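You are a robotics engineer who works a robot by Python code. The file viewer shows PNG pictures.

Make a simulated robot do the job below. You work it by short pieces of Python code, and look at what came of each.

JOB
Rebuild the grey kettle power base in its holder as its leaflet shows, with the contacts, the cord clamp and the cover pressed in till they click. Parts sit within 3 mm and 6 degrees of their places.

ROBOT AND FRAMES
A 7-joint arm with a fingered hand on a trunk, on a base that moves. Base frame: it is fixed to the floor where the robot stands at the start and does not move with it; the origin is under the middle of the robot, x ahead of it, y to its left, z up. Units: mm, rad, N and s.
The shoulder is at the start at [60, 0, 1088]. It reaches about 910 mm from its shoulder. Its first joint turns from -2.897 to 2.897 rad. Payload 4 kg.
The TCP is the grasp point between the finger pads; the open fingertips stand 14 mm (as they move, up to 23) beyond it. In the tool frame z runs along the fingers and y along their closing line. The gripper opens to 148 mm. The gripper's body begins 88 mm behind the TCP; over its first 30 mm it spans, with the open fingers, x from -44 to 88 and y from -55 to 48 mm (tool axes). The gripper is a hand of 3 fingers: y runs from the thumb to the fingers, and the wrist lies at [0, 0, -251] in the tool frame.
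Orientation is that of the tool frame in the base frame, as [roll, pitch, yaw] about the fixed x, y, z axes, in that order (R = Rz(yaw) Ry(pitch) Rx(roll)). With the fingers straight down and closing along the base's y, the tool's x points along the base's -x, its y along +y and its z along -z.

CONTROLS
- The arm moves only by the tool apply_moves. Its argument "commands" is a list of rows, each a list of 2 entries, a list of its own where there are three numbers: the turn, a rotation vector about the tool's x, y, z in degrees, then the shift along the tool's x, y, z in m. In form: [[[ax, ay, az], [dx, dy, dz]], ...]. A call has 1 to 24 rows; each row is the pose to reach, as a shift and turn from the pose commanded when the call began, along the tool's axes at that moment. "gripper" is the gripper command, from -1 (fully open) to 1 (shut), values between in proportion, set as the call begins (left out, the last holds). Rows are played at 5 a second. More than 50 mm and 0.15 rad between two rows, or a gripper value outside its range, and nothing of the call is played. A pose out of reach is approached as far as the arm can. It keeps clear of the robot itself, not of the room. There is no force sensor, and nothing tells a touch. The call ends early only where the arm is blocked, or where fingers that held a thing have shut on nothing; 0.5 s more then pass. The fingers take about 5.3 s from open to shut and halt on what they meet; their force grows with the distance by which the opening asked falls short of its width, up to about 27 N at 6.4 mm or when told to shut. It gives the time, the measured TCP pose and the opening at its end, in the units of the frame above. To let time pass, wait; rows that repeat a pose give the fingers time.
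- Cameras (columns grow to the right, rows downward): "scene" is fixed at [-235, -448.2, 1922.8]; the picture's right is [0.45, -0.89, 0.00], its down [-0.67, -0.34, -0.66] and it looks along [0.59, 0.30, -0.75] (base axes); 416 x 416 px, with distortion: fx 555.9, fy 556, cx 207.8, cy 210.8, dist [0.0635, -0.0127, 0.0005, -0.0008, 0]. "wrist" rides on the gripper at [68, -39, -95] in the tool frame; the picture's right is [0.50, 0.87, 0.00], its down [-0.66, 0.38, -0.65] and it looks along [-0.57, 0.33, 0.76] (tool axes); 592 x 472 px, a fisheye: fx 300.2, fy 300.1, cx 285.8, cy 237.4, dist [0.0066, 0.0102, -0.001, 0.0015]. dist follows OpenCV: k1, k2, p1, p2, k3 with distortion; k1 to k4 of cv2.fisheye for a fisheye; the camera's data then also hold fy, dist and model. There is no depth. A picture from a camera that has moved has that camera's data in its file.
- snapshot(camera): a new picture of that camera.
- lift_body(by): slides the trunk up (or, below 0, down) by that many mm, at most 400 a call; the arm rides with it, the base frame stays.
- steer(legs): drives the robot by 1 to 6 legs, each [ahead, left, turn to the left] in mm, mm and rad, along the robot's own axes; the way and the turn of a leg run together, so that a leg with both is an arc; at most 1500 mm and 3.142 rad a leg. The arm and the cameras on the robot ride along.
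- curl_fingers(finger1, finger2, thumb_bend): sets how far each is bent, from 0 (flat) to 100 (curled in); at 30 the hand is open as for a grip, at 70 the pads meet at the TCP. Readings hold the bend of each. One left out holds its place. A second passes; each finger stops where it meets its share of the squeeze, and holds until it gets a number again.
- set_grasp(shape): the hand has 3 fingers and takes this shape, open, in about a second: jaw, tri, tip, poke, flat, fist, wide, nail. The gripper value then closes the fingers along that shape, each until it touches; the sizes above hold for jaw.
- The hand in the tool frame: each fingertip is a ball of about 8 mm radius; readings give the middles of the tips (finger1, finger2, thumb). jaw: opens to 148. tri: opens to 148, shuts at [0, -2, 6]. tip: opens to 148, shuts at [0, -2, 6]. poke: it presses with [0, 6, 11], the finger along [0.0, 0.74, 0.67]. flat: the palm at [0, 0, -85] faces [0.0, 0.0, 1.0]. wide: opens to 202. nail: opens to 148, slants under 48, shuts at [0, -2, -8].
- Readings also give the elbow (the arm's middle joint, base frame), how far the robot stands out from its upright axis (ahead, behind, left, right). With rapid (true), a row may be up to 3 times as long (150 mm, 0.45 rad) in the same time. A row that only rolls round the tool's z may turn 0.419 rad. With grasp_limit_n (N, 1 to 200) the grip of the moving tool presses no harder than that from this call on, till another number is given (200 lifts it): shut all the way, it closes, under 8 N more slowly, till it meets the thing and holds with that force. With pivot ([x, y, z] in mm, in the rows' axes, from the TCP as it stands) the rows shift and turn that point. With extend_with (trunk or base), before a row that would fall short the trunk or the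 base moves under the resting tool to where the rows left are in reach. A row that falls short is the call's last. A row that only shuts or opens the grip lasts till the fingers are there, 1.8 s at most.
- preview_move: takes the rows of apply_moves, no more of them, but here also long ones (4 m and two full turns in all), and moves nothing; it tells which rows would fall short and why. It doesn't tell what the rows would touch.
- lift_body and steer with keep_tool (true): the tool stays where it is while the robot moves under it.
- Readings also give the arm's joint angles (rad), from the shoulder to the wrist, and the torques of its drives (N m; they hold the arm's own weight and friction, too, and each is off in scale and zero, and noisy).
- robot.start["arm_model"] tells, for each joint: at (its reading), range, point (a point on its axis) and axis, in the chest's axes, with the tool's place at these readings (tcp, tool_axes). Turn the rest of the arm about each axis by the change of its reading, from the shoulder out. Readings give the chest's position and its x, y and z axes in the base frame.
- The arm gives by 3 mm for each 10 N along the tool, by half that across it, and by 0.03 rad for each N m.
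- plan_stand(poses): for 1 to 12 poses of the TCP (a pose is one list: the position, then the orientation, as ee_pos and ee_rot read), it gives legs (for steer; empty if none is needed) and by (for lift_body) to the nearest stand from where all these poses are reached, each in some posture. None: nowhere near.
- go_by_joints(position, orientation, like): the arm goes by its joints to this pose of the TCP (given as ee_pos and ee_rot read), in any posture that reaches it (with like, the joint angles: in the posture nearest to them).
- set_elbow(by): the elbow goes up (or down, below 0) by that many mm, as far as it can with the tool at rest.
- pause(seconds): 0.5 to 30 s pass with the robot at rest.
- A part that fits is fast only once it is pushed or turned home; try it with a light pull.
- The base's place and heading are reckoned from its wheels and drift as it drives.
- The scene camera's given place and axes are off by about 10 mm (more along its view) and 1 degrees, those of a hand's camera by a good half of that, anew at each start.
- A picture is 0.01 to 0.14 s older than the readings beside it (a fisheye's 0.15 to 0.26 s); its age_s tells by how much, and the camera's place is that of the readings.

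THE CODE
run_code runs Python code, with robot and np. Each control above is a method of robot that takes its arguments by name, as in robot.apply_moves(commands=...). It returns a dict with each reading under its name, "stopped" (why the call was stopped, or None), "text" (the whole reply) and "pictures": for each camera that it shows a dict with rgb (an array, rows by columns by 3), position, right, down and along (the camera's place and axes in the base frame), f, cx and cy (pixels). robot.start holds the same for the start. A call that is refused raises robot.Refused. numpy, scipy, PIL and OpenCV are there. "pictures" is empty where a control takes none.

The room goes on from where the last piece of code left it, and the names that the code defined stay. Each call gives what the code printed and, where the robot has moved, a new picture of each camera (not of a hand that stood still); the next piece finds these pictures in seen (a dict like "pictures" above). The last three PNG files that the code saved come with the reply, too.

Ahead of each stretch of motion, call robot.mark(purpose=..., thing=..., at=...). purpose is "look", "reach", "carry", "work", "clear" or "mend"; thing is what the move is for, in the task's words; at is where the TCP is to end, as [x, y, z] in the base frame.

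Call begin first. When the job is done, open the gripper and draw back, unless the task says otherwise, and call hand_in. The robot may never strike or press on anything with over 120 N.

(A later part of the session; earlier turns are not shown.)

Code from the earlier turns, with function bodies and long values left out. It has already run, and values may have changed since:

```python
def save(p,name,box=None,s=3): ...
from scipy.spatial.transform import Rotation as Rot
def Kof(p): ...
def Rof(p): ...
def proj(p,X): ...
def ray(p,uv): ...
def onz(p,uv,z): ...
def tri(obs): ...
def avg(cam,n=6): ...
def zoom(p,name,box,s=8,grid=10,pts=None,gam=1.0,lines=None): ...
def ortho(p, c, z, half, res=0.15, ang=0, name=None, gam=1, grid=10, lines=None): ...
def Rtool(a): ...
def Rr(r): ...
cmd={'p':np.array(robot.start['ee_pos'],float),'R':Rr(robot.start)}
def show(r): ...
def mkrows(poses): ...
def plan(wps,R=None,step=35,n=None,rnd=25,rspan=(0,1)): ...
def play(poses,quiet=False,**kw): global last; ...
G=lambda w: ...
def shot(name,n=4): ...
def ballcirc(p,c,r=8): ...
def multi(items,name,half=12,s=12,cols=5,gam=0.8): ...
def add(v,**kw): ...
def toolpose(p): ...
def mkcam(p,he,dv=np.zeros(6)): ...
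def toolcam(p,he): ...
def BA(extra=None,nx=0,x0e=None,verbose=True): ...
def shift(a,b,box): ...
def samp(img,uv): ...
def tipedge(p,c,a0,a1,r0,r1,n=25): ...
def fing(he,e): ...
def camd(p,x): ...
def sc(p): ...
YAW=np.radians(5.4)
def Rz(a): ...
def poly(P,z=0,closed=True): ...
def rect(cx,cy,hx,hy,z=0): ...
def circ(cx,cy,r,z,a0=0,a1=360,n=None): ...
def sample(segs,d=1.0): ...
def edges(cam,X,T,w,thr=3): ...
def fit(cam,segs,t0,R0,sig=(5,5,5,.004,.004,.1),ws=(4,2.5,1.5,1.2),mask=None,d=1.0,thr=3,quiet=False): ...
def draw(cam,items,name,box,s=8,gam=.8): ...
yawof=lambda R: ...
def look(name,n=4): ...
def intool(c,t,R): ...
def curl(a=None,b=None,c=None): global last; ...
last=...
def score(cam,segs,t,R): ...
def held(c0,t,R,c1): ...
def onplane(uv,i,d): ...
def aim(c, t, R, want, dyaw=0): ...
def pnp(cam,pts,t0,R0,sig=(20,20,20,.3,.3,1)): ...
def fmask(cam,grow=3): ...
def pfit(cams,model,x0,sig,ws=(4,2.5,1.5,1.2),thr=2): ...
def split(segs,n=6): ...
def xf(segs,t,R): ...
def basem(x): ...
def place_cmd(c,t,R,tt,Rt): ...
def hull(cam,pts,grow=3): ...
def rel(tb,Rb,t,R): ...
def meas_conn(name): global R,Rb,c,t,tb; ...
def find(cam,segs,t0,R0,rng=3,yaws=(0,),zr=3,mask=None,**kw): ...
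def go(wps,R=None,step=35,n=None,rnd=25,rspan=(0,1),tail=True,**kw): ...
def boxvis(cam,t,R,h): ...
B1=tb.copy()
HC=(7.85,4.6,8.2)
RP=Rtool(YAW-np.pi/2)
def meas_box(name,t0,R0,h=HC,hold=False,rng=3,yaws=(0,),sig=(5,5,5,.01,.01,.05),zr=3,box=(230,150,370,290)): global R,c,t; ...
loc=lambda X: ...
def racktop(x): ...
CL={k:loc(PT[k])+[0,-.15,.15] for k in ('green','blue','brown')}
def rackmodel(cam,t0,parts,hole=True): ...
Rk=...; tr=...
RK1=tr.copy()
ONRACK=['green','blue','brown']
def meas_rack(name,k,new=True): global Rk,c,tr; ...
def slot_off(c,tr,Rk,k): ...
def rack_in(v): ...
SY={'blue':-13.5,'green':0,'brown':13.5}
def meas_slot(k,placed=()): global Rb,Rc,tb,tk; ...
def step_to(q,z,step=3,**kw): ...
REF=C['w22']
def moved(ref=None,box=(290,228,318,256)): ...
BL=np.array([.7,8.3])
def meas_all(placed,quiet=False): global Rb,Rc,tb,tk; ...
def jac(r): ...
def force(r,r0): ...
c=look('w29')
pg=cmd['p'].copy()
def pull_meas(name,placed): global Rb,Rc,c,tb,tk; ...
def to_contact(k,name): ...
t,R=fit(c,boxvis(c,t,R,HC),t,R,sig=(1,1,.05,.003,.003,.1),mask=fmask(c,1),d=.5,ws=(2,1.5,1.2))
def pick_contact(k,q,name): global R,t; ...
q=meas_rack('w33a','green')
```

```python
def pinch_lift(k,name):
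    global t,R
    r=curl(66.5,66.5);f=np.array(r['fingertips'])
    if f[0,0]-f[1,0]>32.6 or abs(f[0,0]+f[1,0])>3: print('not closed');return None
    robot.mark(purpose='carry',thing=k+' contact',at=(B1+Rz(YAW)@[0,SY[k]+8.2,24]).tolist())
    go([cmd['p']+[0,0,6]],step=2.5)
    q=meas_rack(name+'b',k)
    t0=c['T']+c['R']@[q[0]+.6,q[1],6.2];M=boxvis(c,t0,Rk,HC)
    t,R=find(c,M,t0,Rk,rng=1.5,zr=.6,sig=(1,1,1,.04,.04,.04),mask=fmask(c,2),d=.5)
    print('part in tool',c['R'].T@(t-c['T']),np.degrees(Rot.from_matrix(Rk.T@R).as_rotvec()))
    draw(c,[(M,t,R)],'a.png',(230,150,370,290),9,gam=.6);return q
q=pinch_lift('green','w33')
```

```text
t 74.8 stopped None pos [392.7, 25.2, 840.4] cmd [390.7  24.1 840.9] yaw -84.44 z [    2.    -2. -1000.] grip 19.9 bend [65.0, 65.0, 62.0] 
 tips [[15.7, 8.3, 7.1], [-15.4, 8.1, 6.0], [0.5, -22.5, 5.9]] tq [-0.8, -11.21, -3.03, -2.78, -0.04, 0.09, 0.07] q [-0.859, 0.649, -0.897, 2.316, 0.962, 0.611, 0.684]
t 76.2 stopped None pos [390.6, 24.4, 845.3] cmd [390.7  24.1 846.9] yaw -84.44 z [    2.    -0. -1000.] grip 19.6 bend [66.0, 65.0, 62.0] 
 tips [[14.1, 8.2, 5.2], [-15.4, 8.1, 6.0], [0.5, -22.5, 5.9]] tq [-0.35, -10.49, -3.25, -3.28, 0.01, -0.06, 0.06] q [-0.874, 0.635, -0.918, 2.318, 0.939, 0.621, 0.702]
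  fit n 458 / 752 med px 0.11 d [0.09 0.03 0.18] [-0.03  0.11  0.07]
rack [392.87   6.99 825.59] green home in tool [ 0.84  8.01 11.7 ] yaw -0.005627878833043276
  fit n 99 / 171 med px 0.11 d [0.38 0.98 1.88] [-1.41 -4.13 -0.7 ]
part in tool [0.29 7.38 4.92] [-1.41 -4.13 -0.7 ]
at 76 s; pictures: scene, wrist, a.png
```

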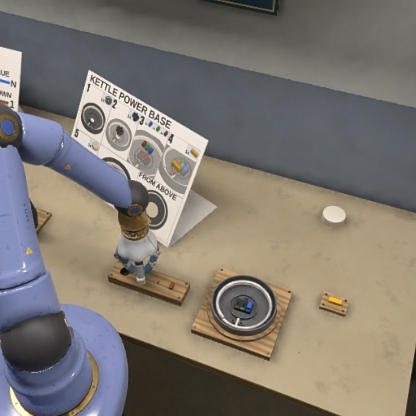

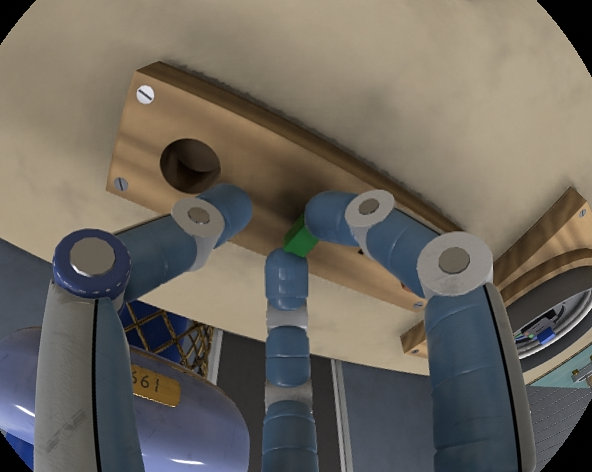

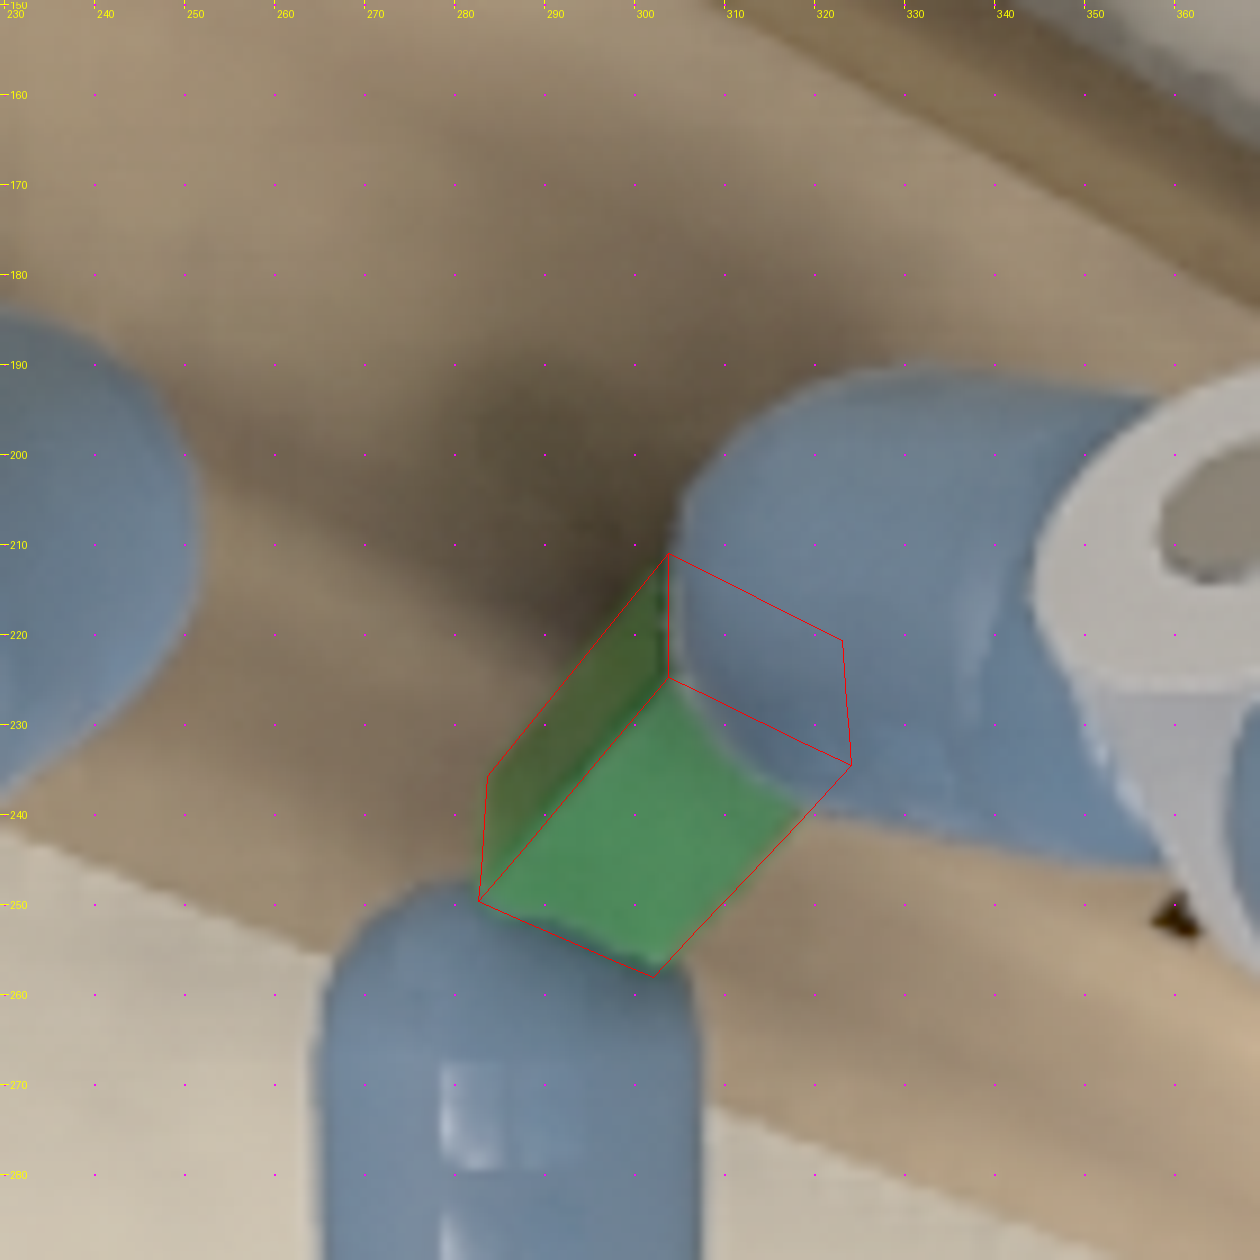

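```python
def carry_contact(k,q,name,placed):
    global BL,t,R,c,REF
    BL=q[:2]+[.1,.05];ONRACK.remove(k);REF=c
    tgt=B1+Rz(YAW)@[0,SY[k],8.87]-RP@[*BL,28]+[1.4,-1.2,1.4];p0=cmd['p'].copy()
    go([p0+[0,0,6]],step=4,tail=False)
    go([[p0[0],p0[1],893],[tgt[0],tgt[1],895],tgt],rnd=25,step=28)
    c0=c;c=look(name);t0,R0=held(c0,t,R,c);M=boxvis(c,t0,R0,HC)
    t,R=find(c,M,t0,R0,rng=1,zr=0,sig=(1,1,.2,.04,.04,.04),mask=fmask(c,2),d=.5)
    print('part in tool',c['R'].T@(t-c['T']),np.degrees(Rot.from_matrix(Rz(-YAW)@R).as_rotvec()),'tip',c['R'].T@(t+R@[0,0,-16]-c['T']),'BL',BL)
    draw(c,[(M,t0,R0)],'a.png',(230,150,370,290),9,gam=.6)
    return meas_slot(k,placed)
q=carry_contact('green',q,'w34',['blue'])
```

```text
t 77.1 stopped None pos [391.2, 24.9, 851.2] cmd [390.7  24.1 852.9] yaw -84.44 z [    0.    -1. -1000.] grip 19.6 bend [66.0, 65.0, 62.0] 
 tips [[14.1, 8.2, 5.2], [-15.4, 8.1, 6.0], [0.5, -22.5, 5.9]] tq [-0.61, -10.88, -3.54, -3.54, -0.04, 0.02, 0.08] q [-0.892, 0.625, -0.939, 2.318, 0.915, 0.634, 0.721]
t 80.3 stopped None pos [424.1, -219.3, 865.0] cmd [ 424.06 -218.81  865.64] yaw -84.44 z [    0.    -1. -1000.] grip 19.6 bend [66.0, 65.0, 62.0] 
 tips [[14.1, 8.2, 5.2], [-15.4, 8.1, 6.0], [0.5, -22.5, 5.9]] tq [-0.74, -14.1, -4.34, -3.67, 0.07, -0.11, 0.01] q [-0.166, 0.768, -0.909, 1.972, 0.834, 0.831, 0.255]
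  fit n 78 / 171 med px 0.10 d [-0.3   0.02 -0.03] [-0.3   0.87 -0.77]
part in tool [-0.01  7.36  4.97] [-1.72 -3.07 -1.37] tip [ 0.83  7.83 20.94] BL [0.94 8.06]
  fit n 505 / 803 med px 0.10 d [ 0.13  0.   -0.1 ] [-0.04 -0.18 -0.07]
  fit n 109 / 214 med px 0.11 d [ 0.29  0.05 -0.01] [ 0.01 -0.03  0.38]
base [ 425.49 -225.52  827.87] conn rel (array([ 0.13, -0.18,  8.87]), array([0.35, 0.07, 0.59]))
SLOT in tool [ 0.94  7.69 28.37] yaw 0.3957863046738872 tilt [-0.14  0.04]
at 80 s; pictures: scene, wrist, a.png, b.png
```

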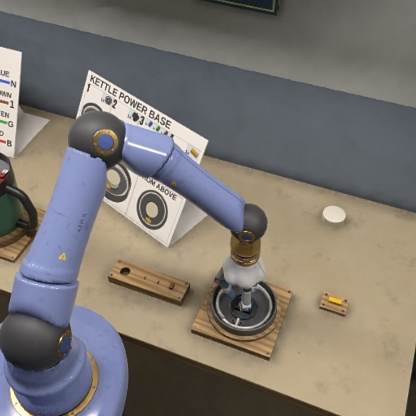

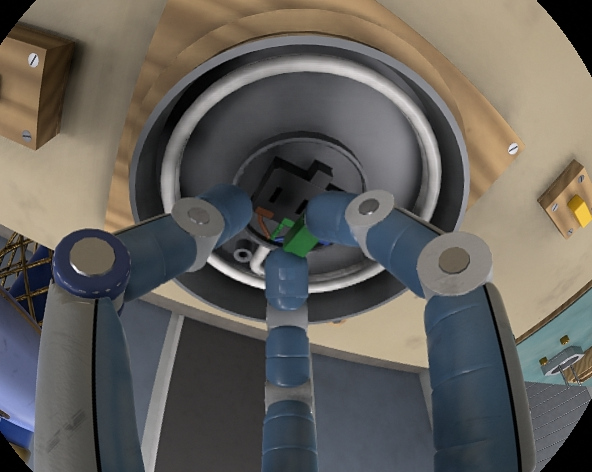

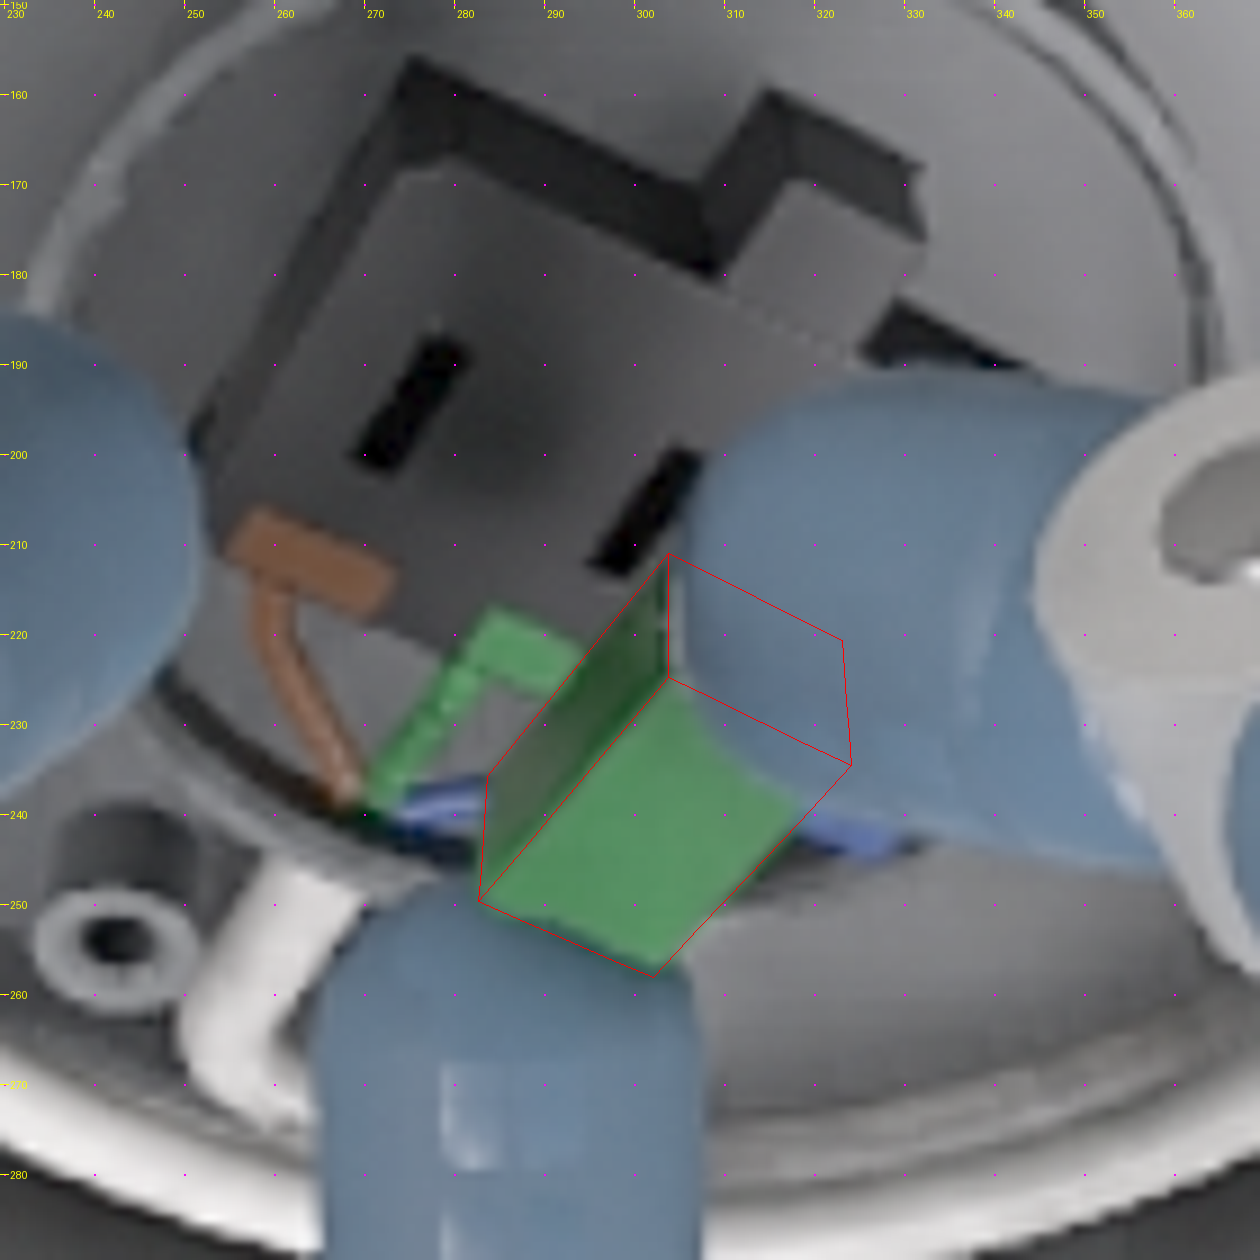

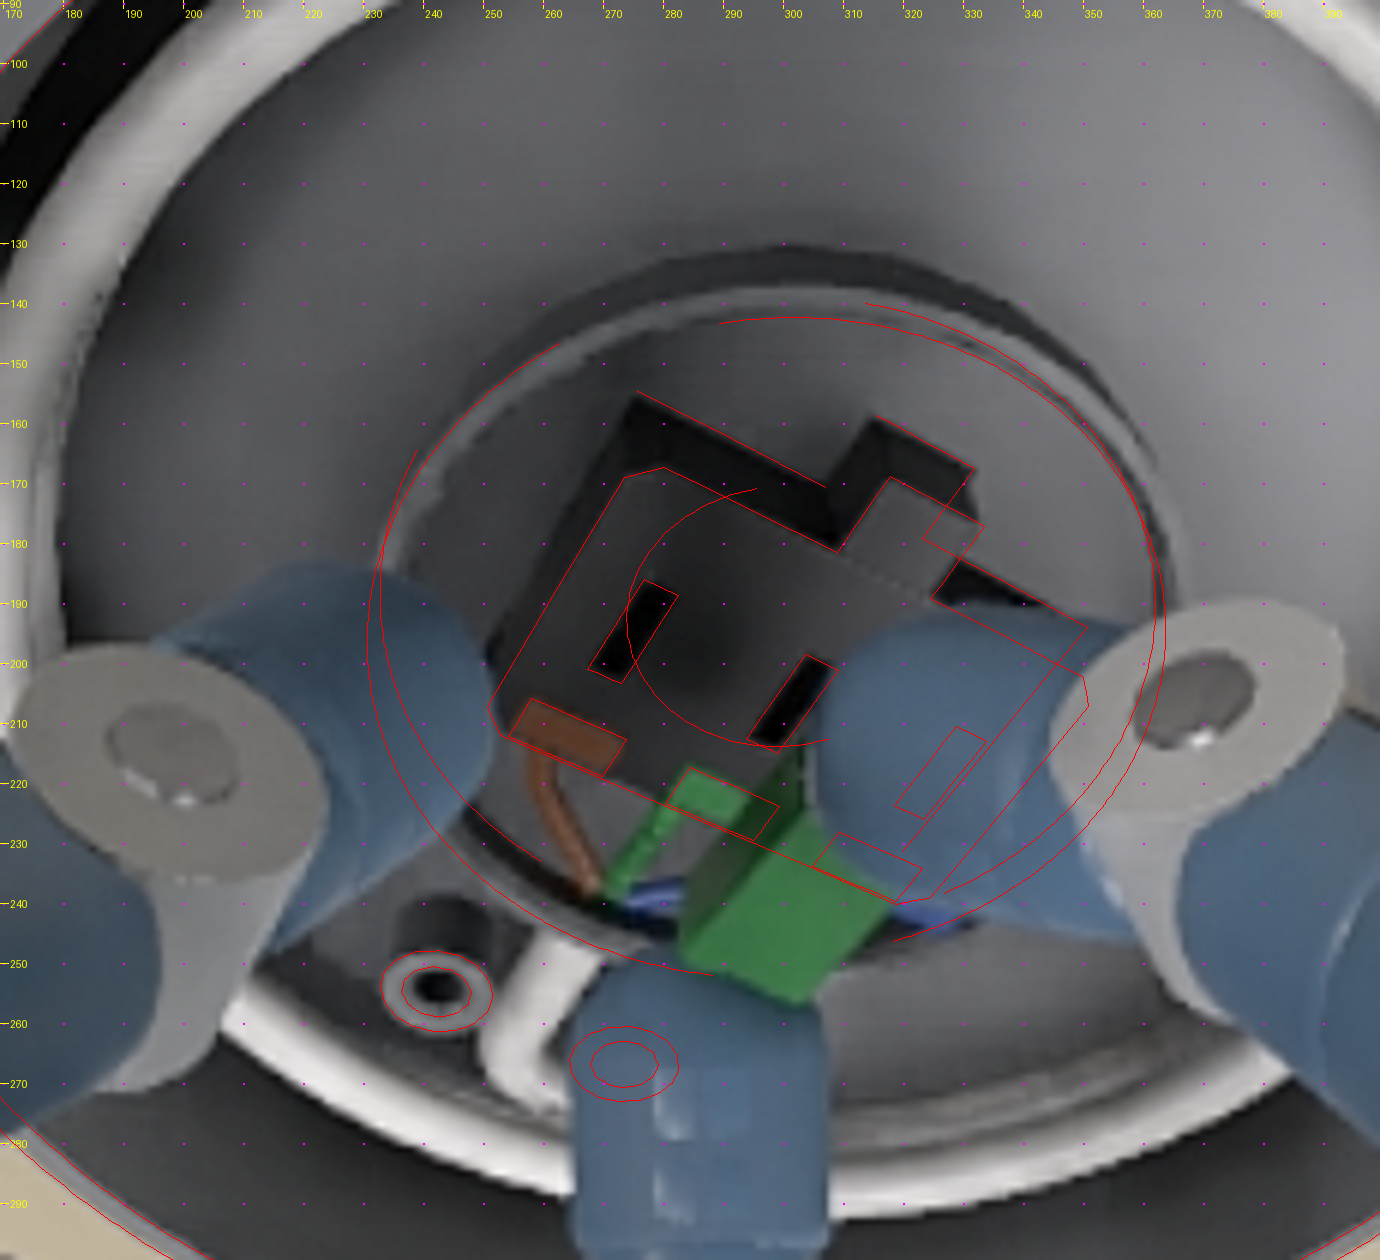

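```python
BL=np.array([.85,7.95]);IH=(c['R'].T@(t-c['T']),c['R'].T@R)
def chk(name,k,placed):
    global c,t,R
    c=look(name);t,R=c['T']+c['R']@IH[0],c['R']@IH[1]
    draw(c,[(boxvis(c,t,R,HC),t,R)],'a.png',(230,150,370,290),9,gam=.6);return meas_slot(k,placed)
step_to(q,23.5);q=chk('w35','green',['blue'])
if np.abs(q[:2]-BL).max()<.45:
    r0=last;r=step_to(q,19,step=1.8);print(force(r,r0));q=chk('w36','green',['blue'])
```

```text
t 81.4 stopped None pos [424.4, -218.0, 858.5] cmd [ 424.13 -218.54  860.77] yaw -84.44 z [    0.    -3. -1000.] grip 19.6 bend [66.0, 65.0, 62.0] 
 tips [[14.1, 8.2, 5.2], [-15.4, 8.1, 6.0], [0.5, -22.5, 5.9]] tq [-0.41, -14.25, -4.24, -3.73, 0.02, -0.05, 0.05] q [-0.159, 0.775, -0.899, 1.974, 0.845, 0.819, 0.246]
  fit n 495 / 803 med px 0.10 d [-0.15  0.01 -0.19] [ 0.01 -0.08 -0.18]
  fit n 92 / 214 med px 0.20 d [ 0.26  0.   -0.02] [-0.01 -0.07  0.55]
base [ 425.71 -224.54  826.58] conn rel (array([ 0.1 , -0.23,  8.86]), array([0.33, 0.03, 0.76]))
SLOT in tool [ 1.07  7.36 23.37] yaw 0.4497339232019497 tilt [-0.04  0.14]
at 81 s; pictures: scene, wrist, a.png, b.png
```

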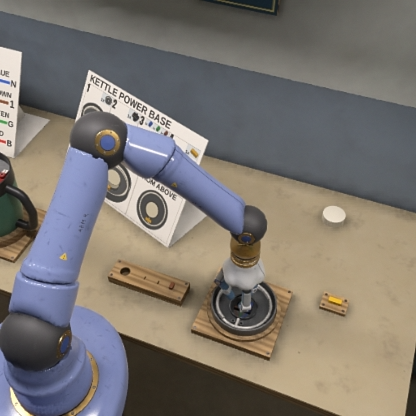

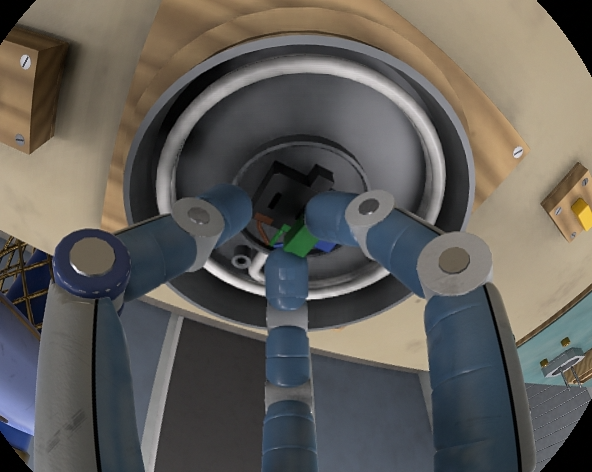

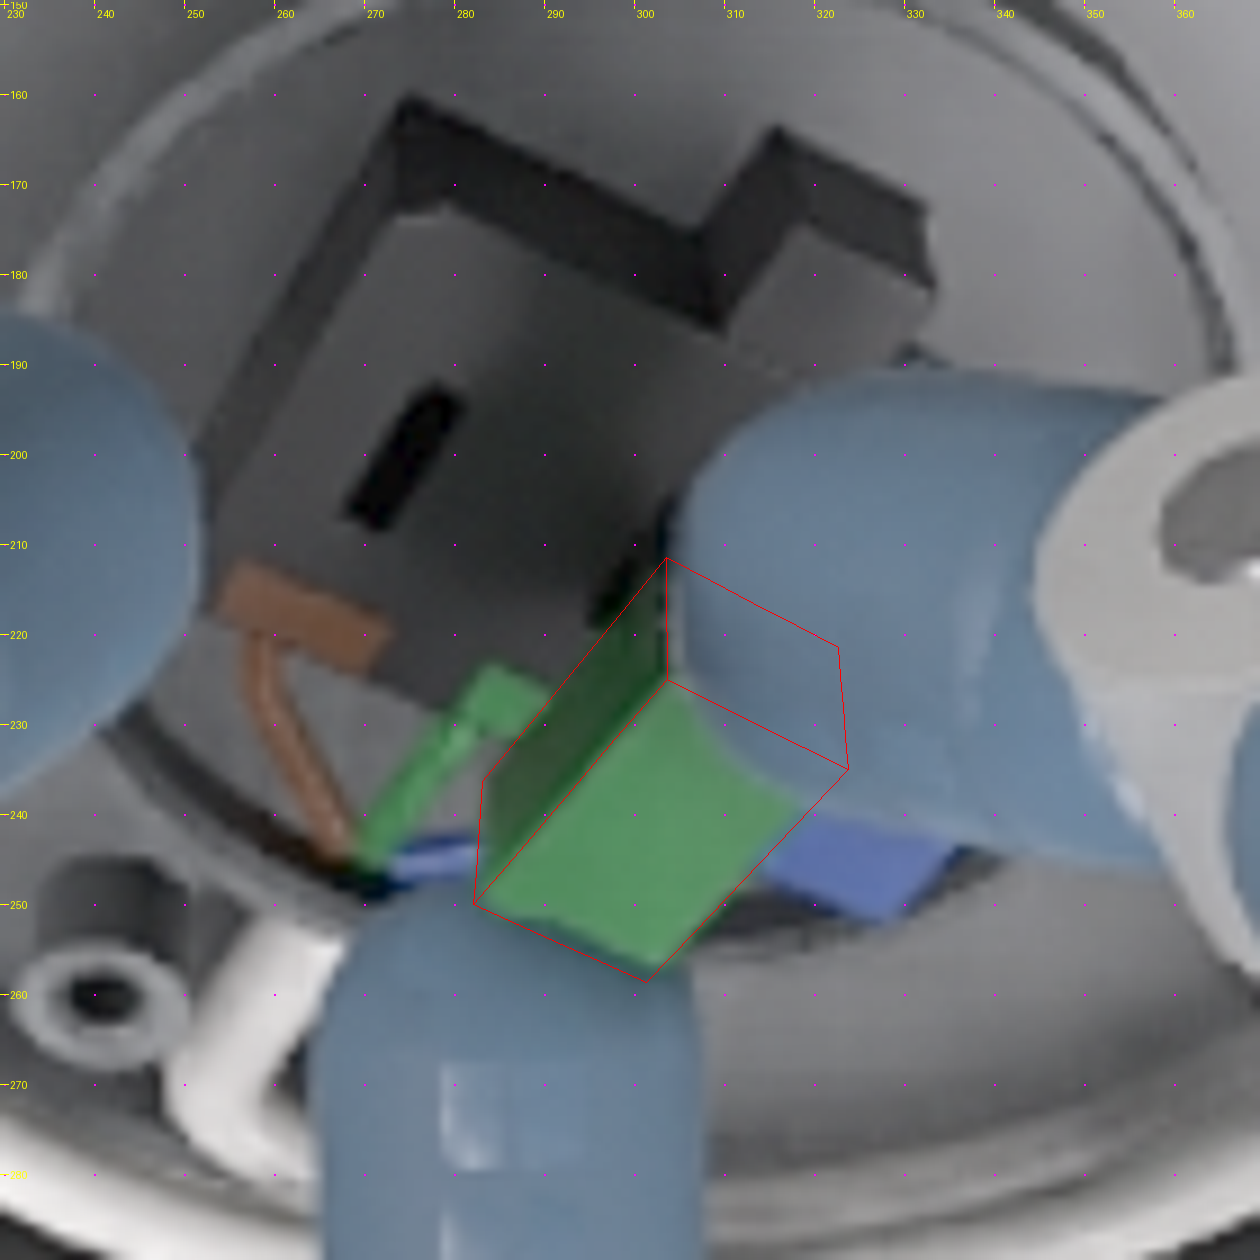

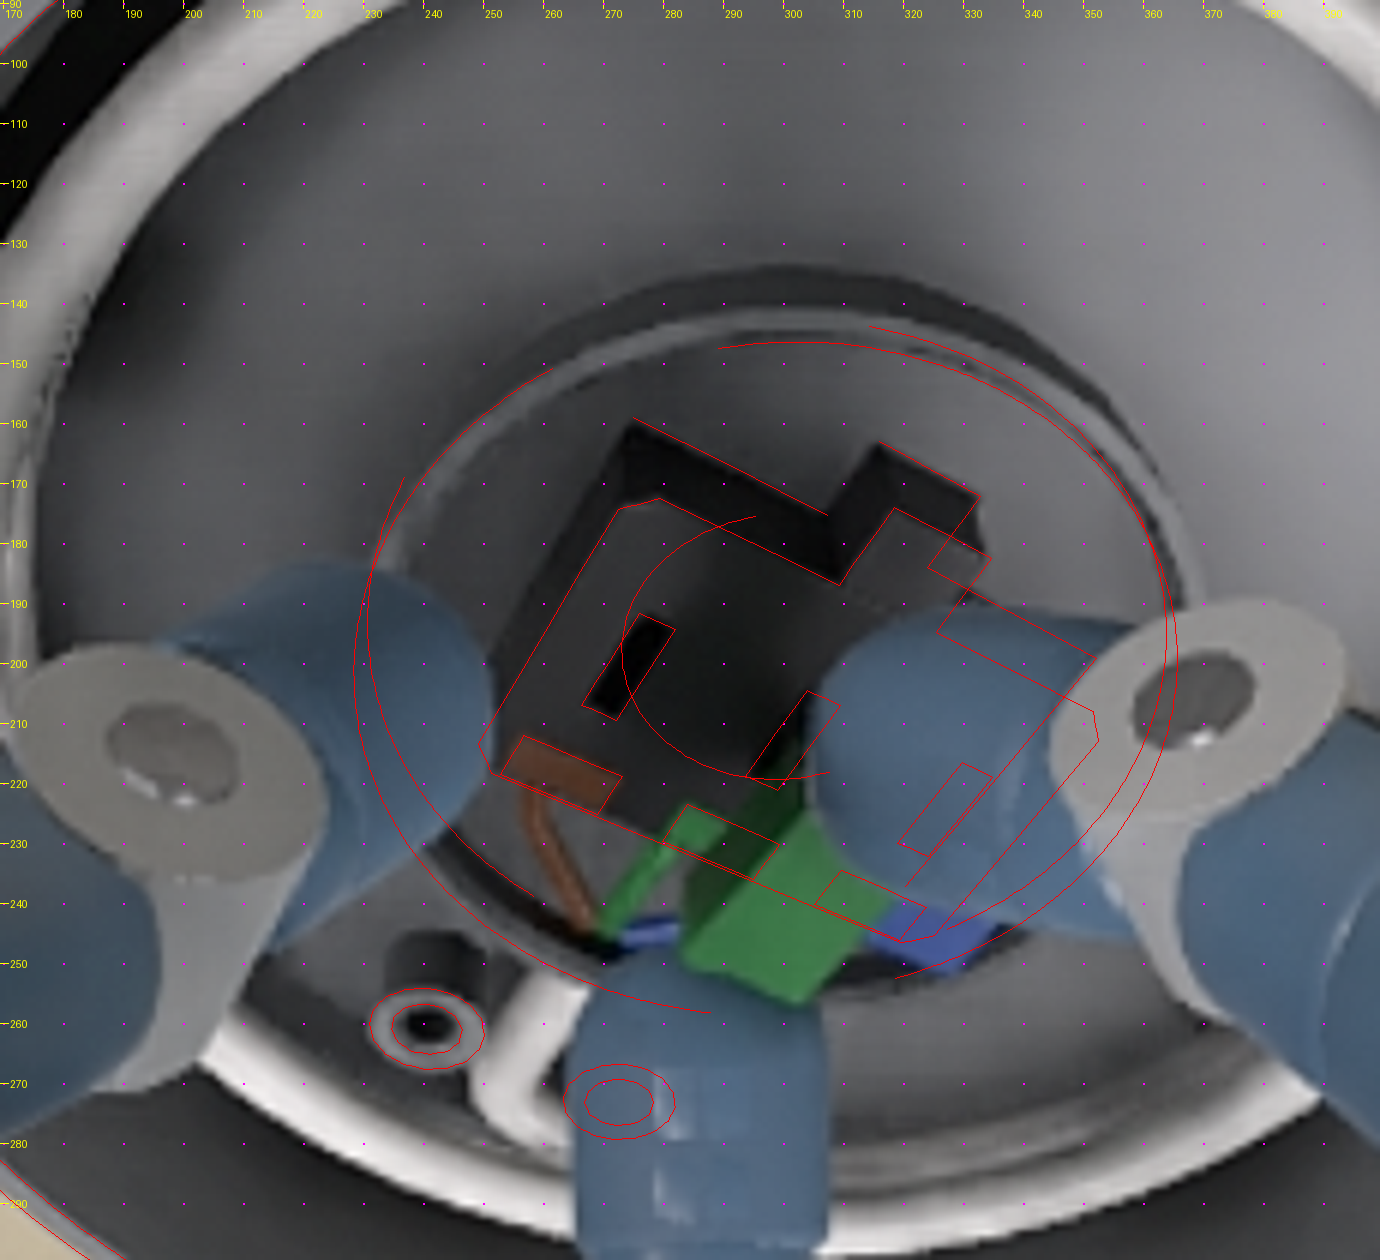

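```python
step_to(q-[0,.1,0],22.2,step=2);q=chk('w36','green',['blue'])
if np.abs(q[:2]-BL).max()<.45:
    r0=last;r=step_to(q,18,step=1.8);print(force(r,r0));q=chk('w37','green',['blue'])
```

```text
t 82.1 stopped None pos [424.4, -218.1, 857.9] cmd [ 424.29 -217.83  859.6 ] yaw -84.44 z [    2.    -0. -1000.] grip 19.6 bend [66.0, 65.0, 62.0] 
 tips [[14.1, 8.2, 5.2], [-15.4, 8.1, 6.0], [0.5, -22.5, 5.9]] tq [-0.07, -13.44, -4.01, -4.08, 0.04, 0.01, 0.0] q [-0.159, 0.775, -0.897, 1.974, 0.846, 0.819, 0.248]
  fit n 499 / 803 med px 0.10 d [-0.14  0.1   0.19] [ 0.03 -0.14 -0.11]
  fit n 86 / 214 med px 0.11 d [ 0.3  -0.   -0.01] [ 0.   -0.03  0.53]
base [ 425.22 -226.45  826.35] conn rel (array([ 0.14, -0.24,  8.87]), array([0.34, 0.07, 0.74]))
SLOT in tool [ 0.32  8.88 23.  ] yaw 0.4596392762384749 tilt [-0.05  0.11]
at 82 s; pictures: scene, wrist, a.png, b.png
```

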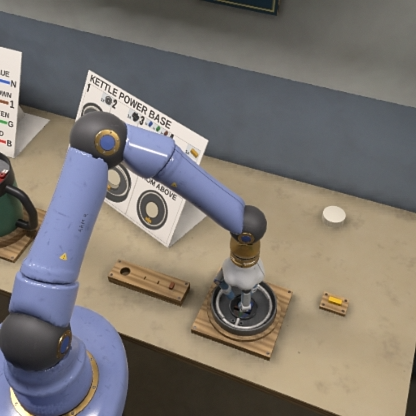

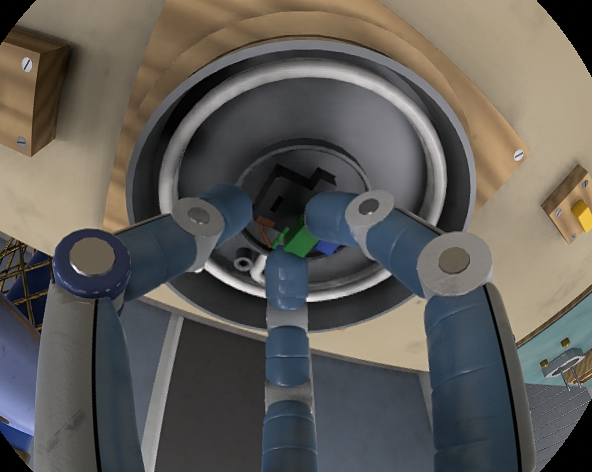

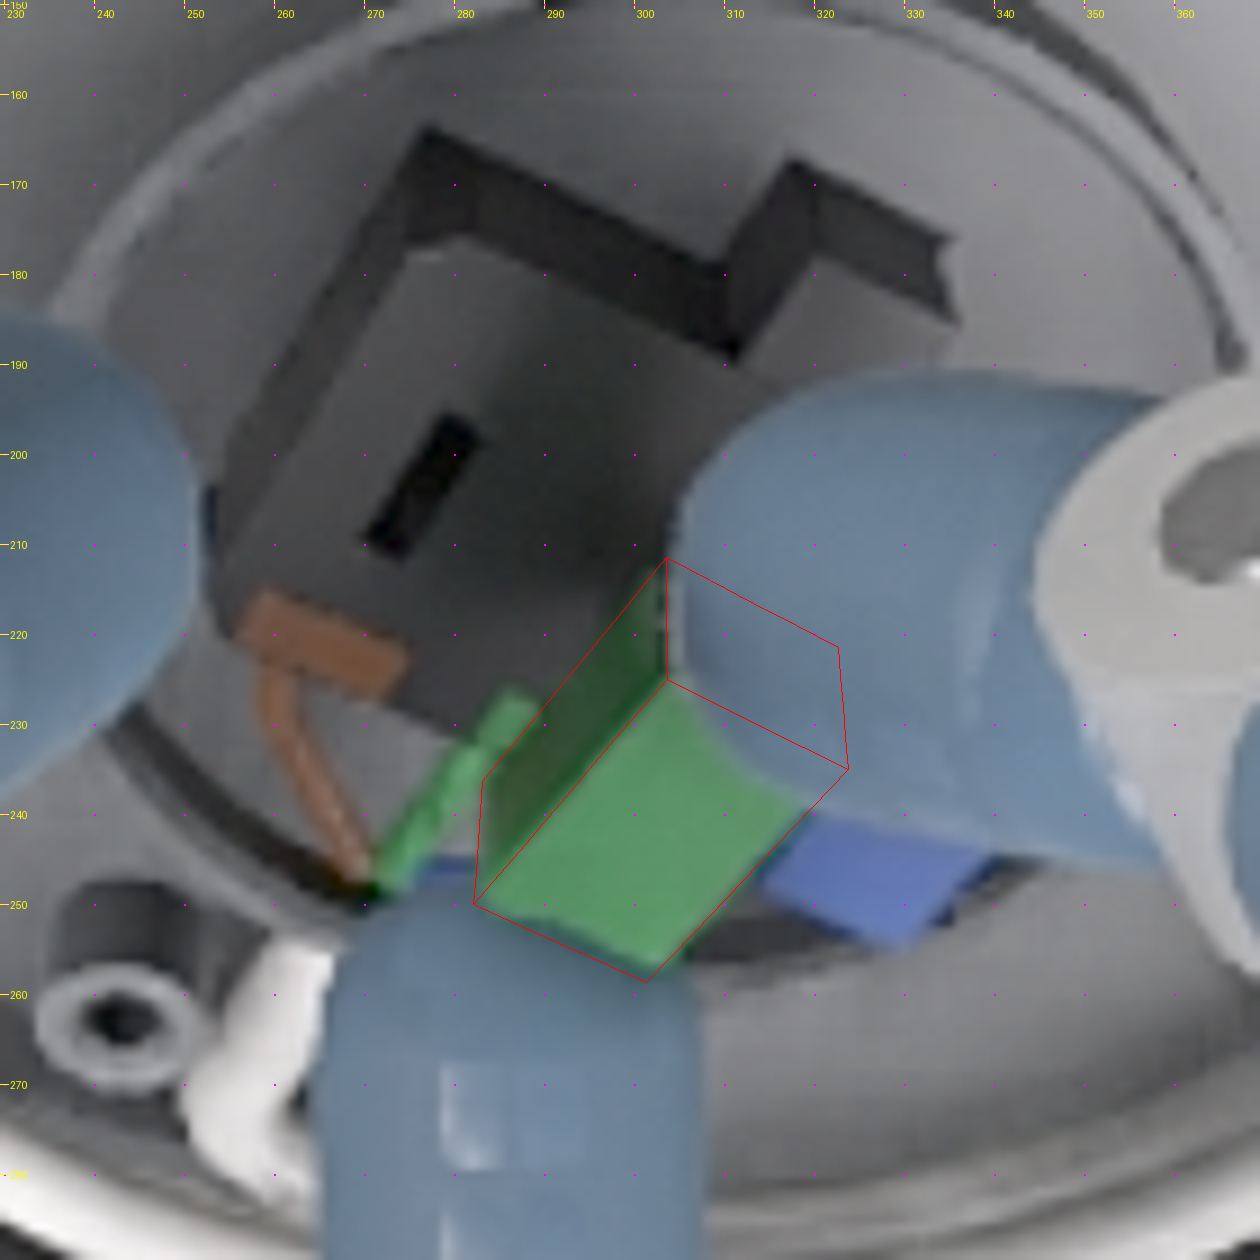

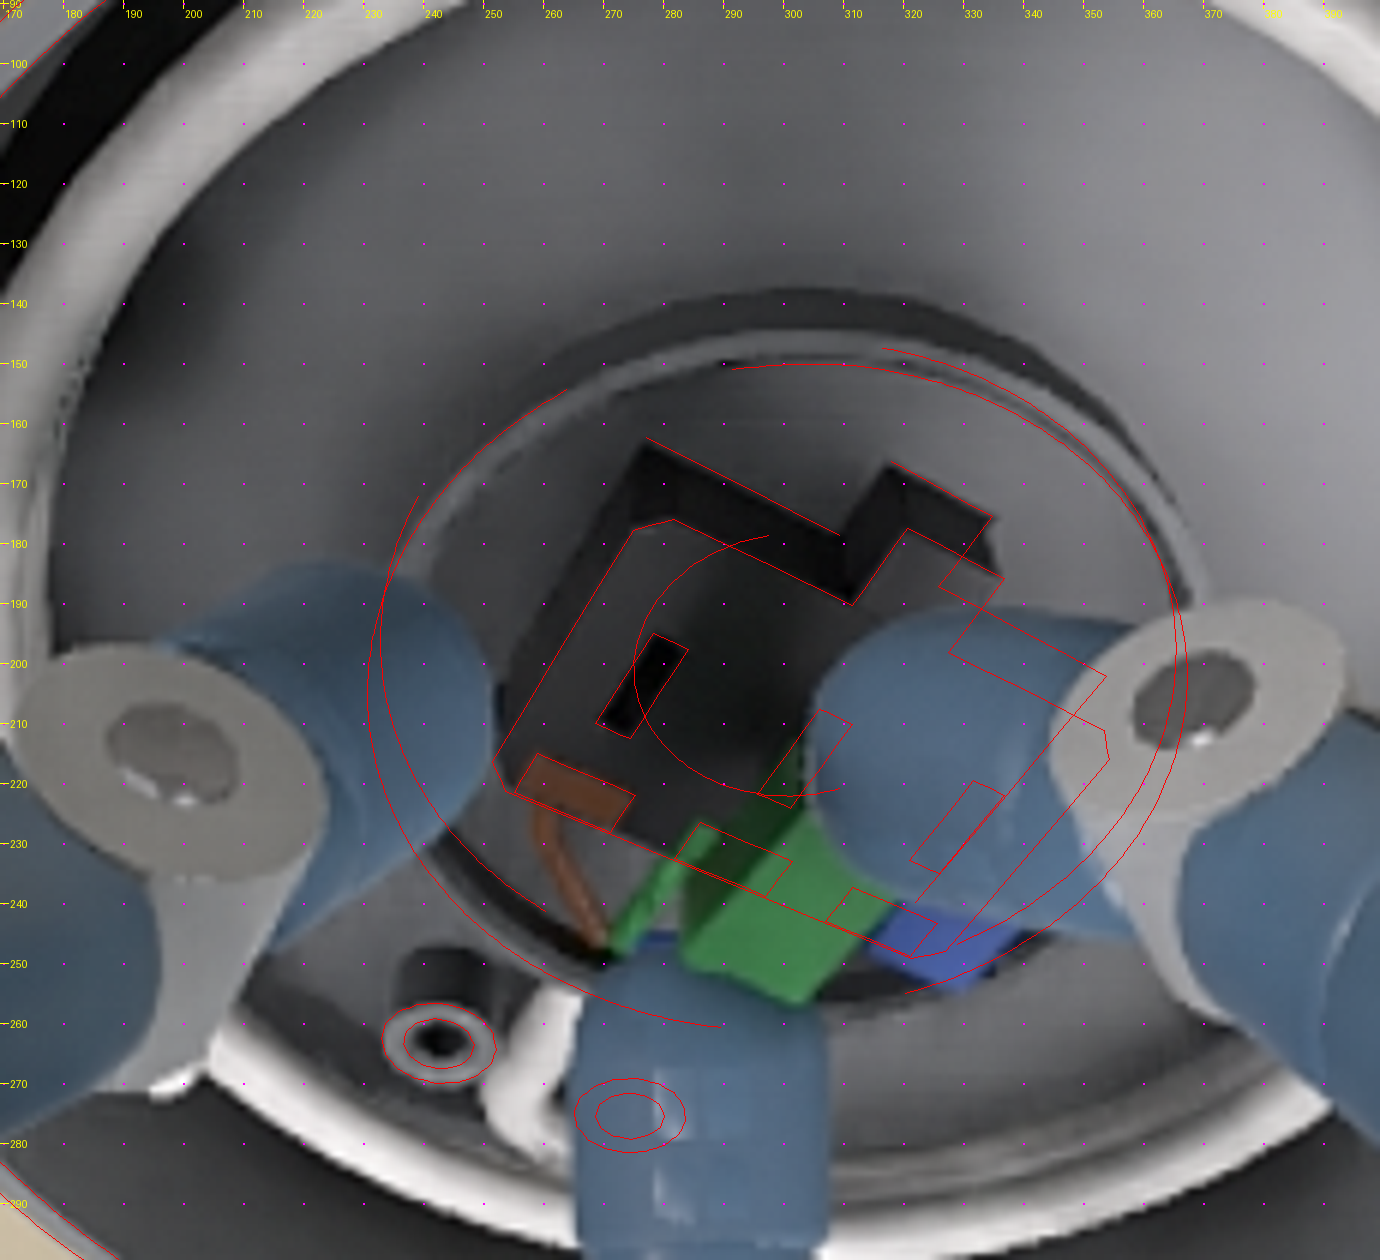

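```python
SW=np.array([425.7,-226.25,837.1])
def aim_slot(z,step=1.8):
    tg=SW-cmd['R']@[*BL,z];return go([[tg[0],tg[1],cmd['p'][2]-.5],tg],step=step,rnd=.3)
r0=last;r=aim_slot(19);print(force(r,r0));q=chk('w37','green',['blue']);print(cmd['p']+cmd['R']@q)
```

```text
t 83.2 stopped None pos [425.6, -217.8, 855.9] cmd [ 424.11 -218.42  856.1 ] yaw -84.44 z [    0.    -1. -1000.] grip 19.6 bend [66.0, 65.0, 62.0] 
 tips [[14.1, 8.2, 5.2], [-15.4, 8.1, 6.0], [0.5, -22.5, 5.9]] tq [-0.34, -13.64, -4.15, -3.81, 0.04, -0.05, 0.04] q [-0.154, 0.782, -0.888, 1.976, 0.853, 0.81, 0.243]
[ 0.5  -0.48 -0.89]
  fit n 490 / 803 med px 0.10 d [-0.17 -0.06  0.06] [ 0.03 -0.1  -0.11]
  fit n 85 / 214 med px 0.22 d [ 0.29  0.01 -0.02] [-0.   -0.07  0.41]
base [ 426.2  -225.12  827.43] conn rel (array([ 0.13, -0.23,  8.86]), array([0.34, 0.03, 0.61]))
SLOT in tool [ 1.    7.97 19.27] yaw 0.4133894789667769 tilt [-0.06  0.12]
[ 425.85 -226.26  836.83]
at 83 s; pictures: scene, wrist, a.png, b.png
```

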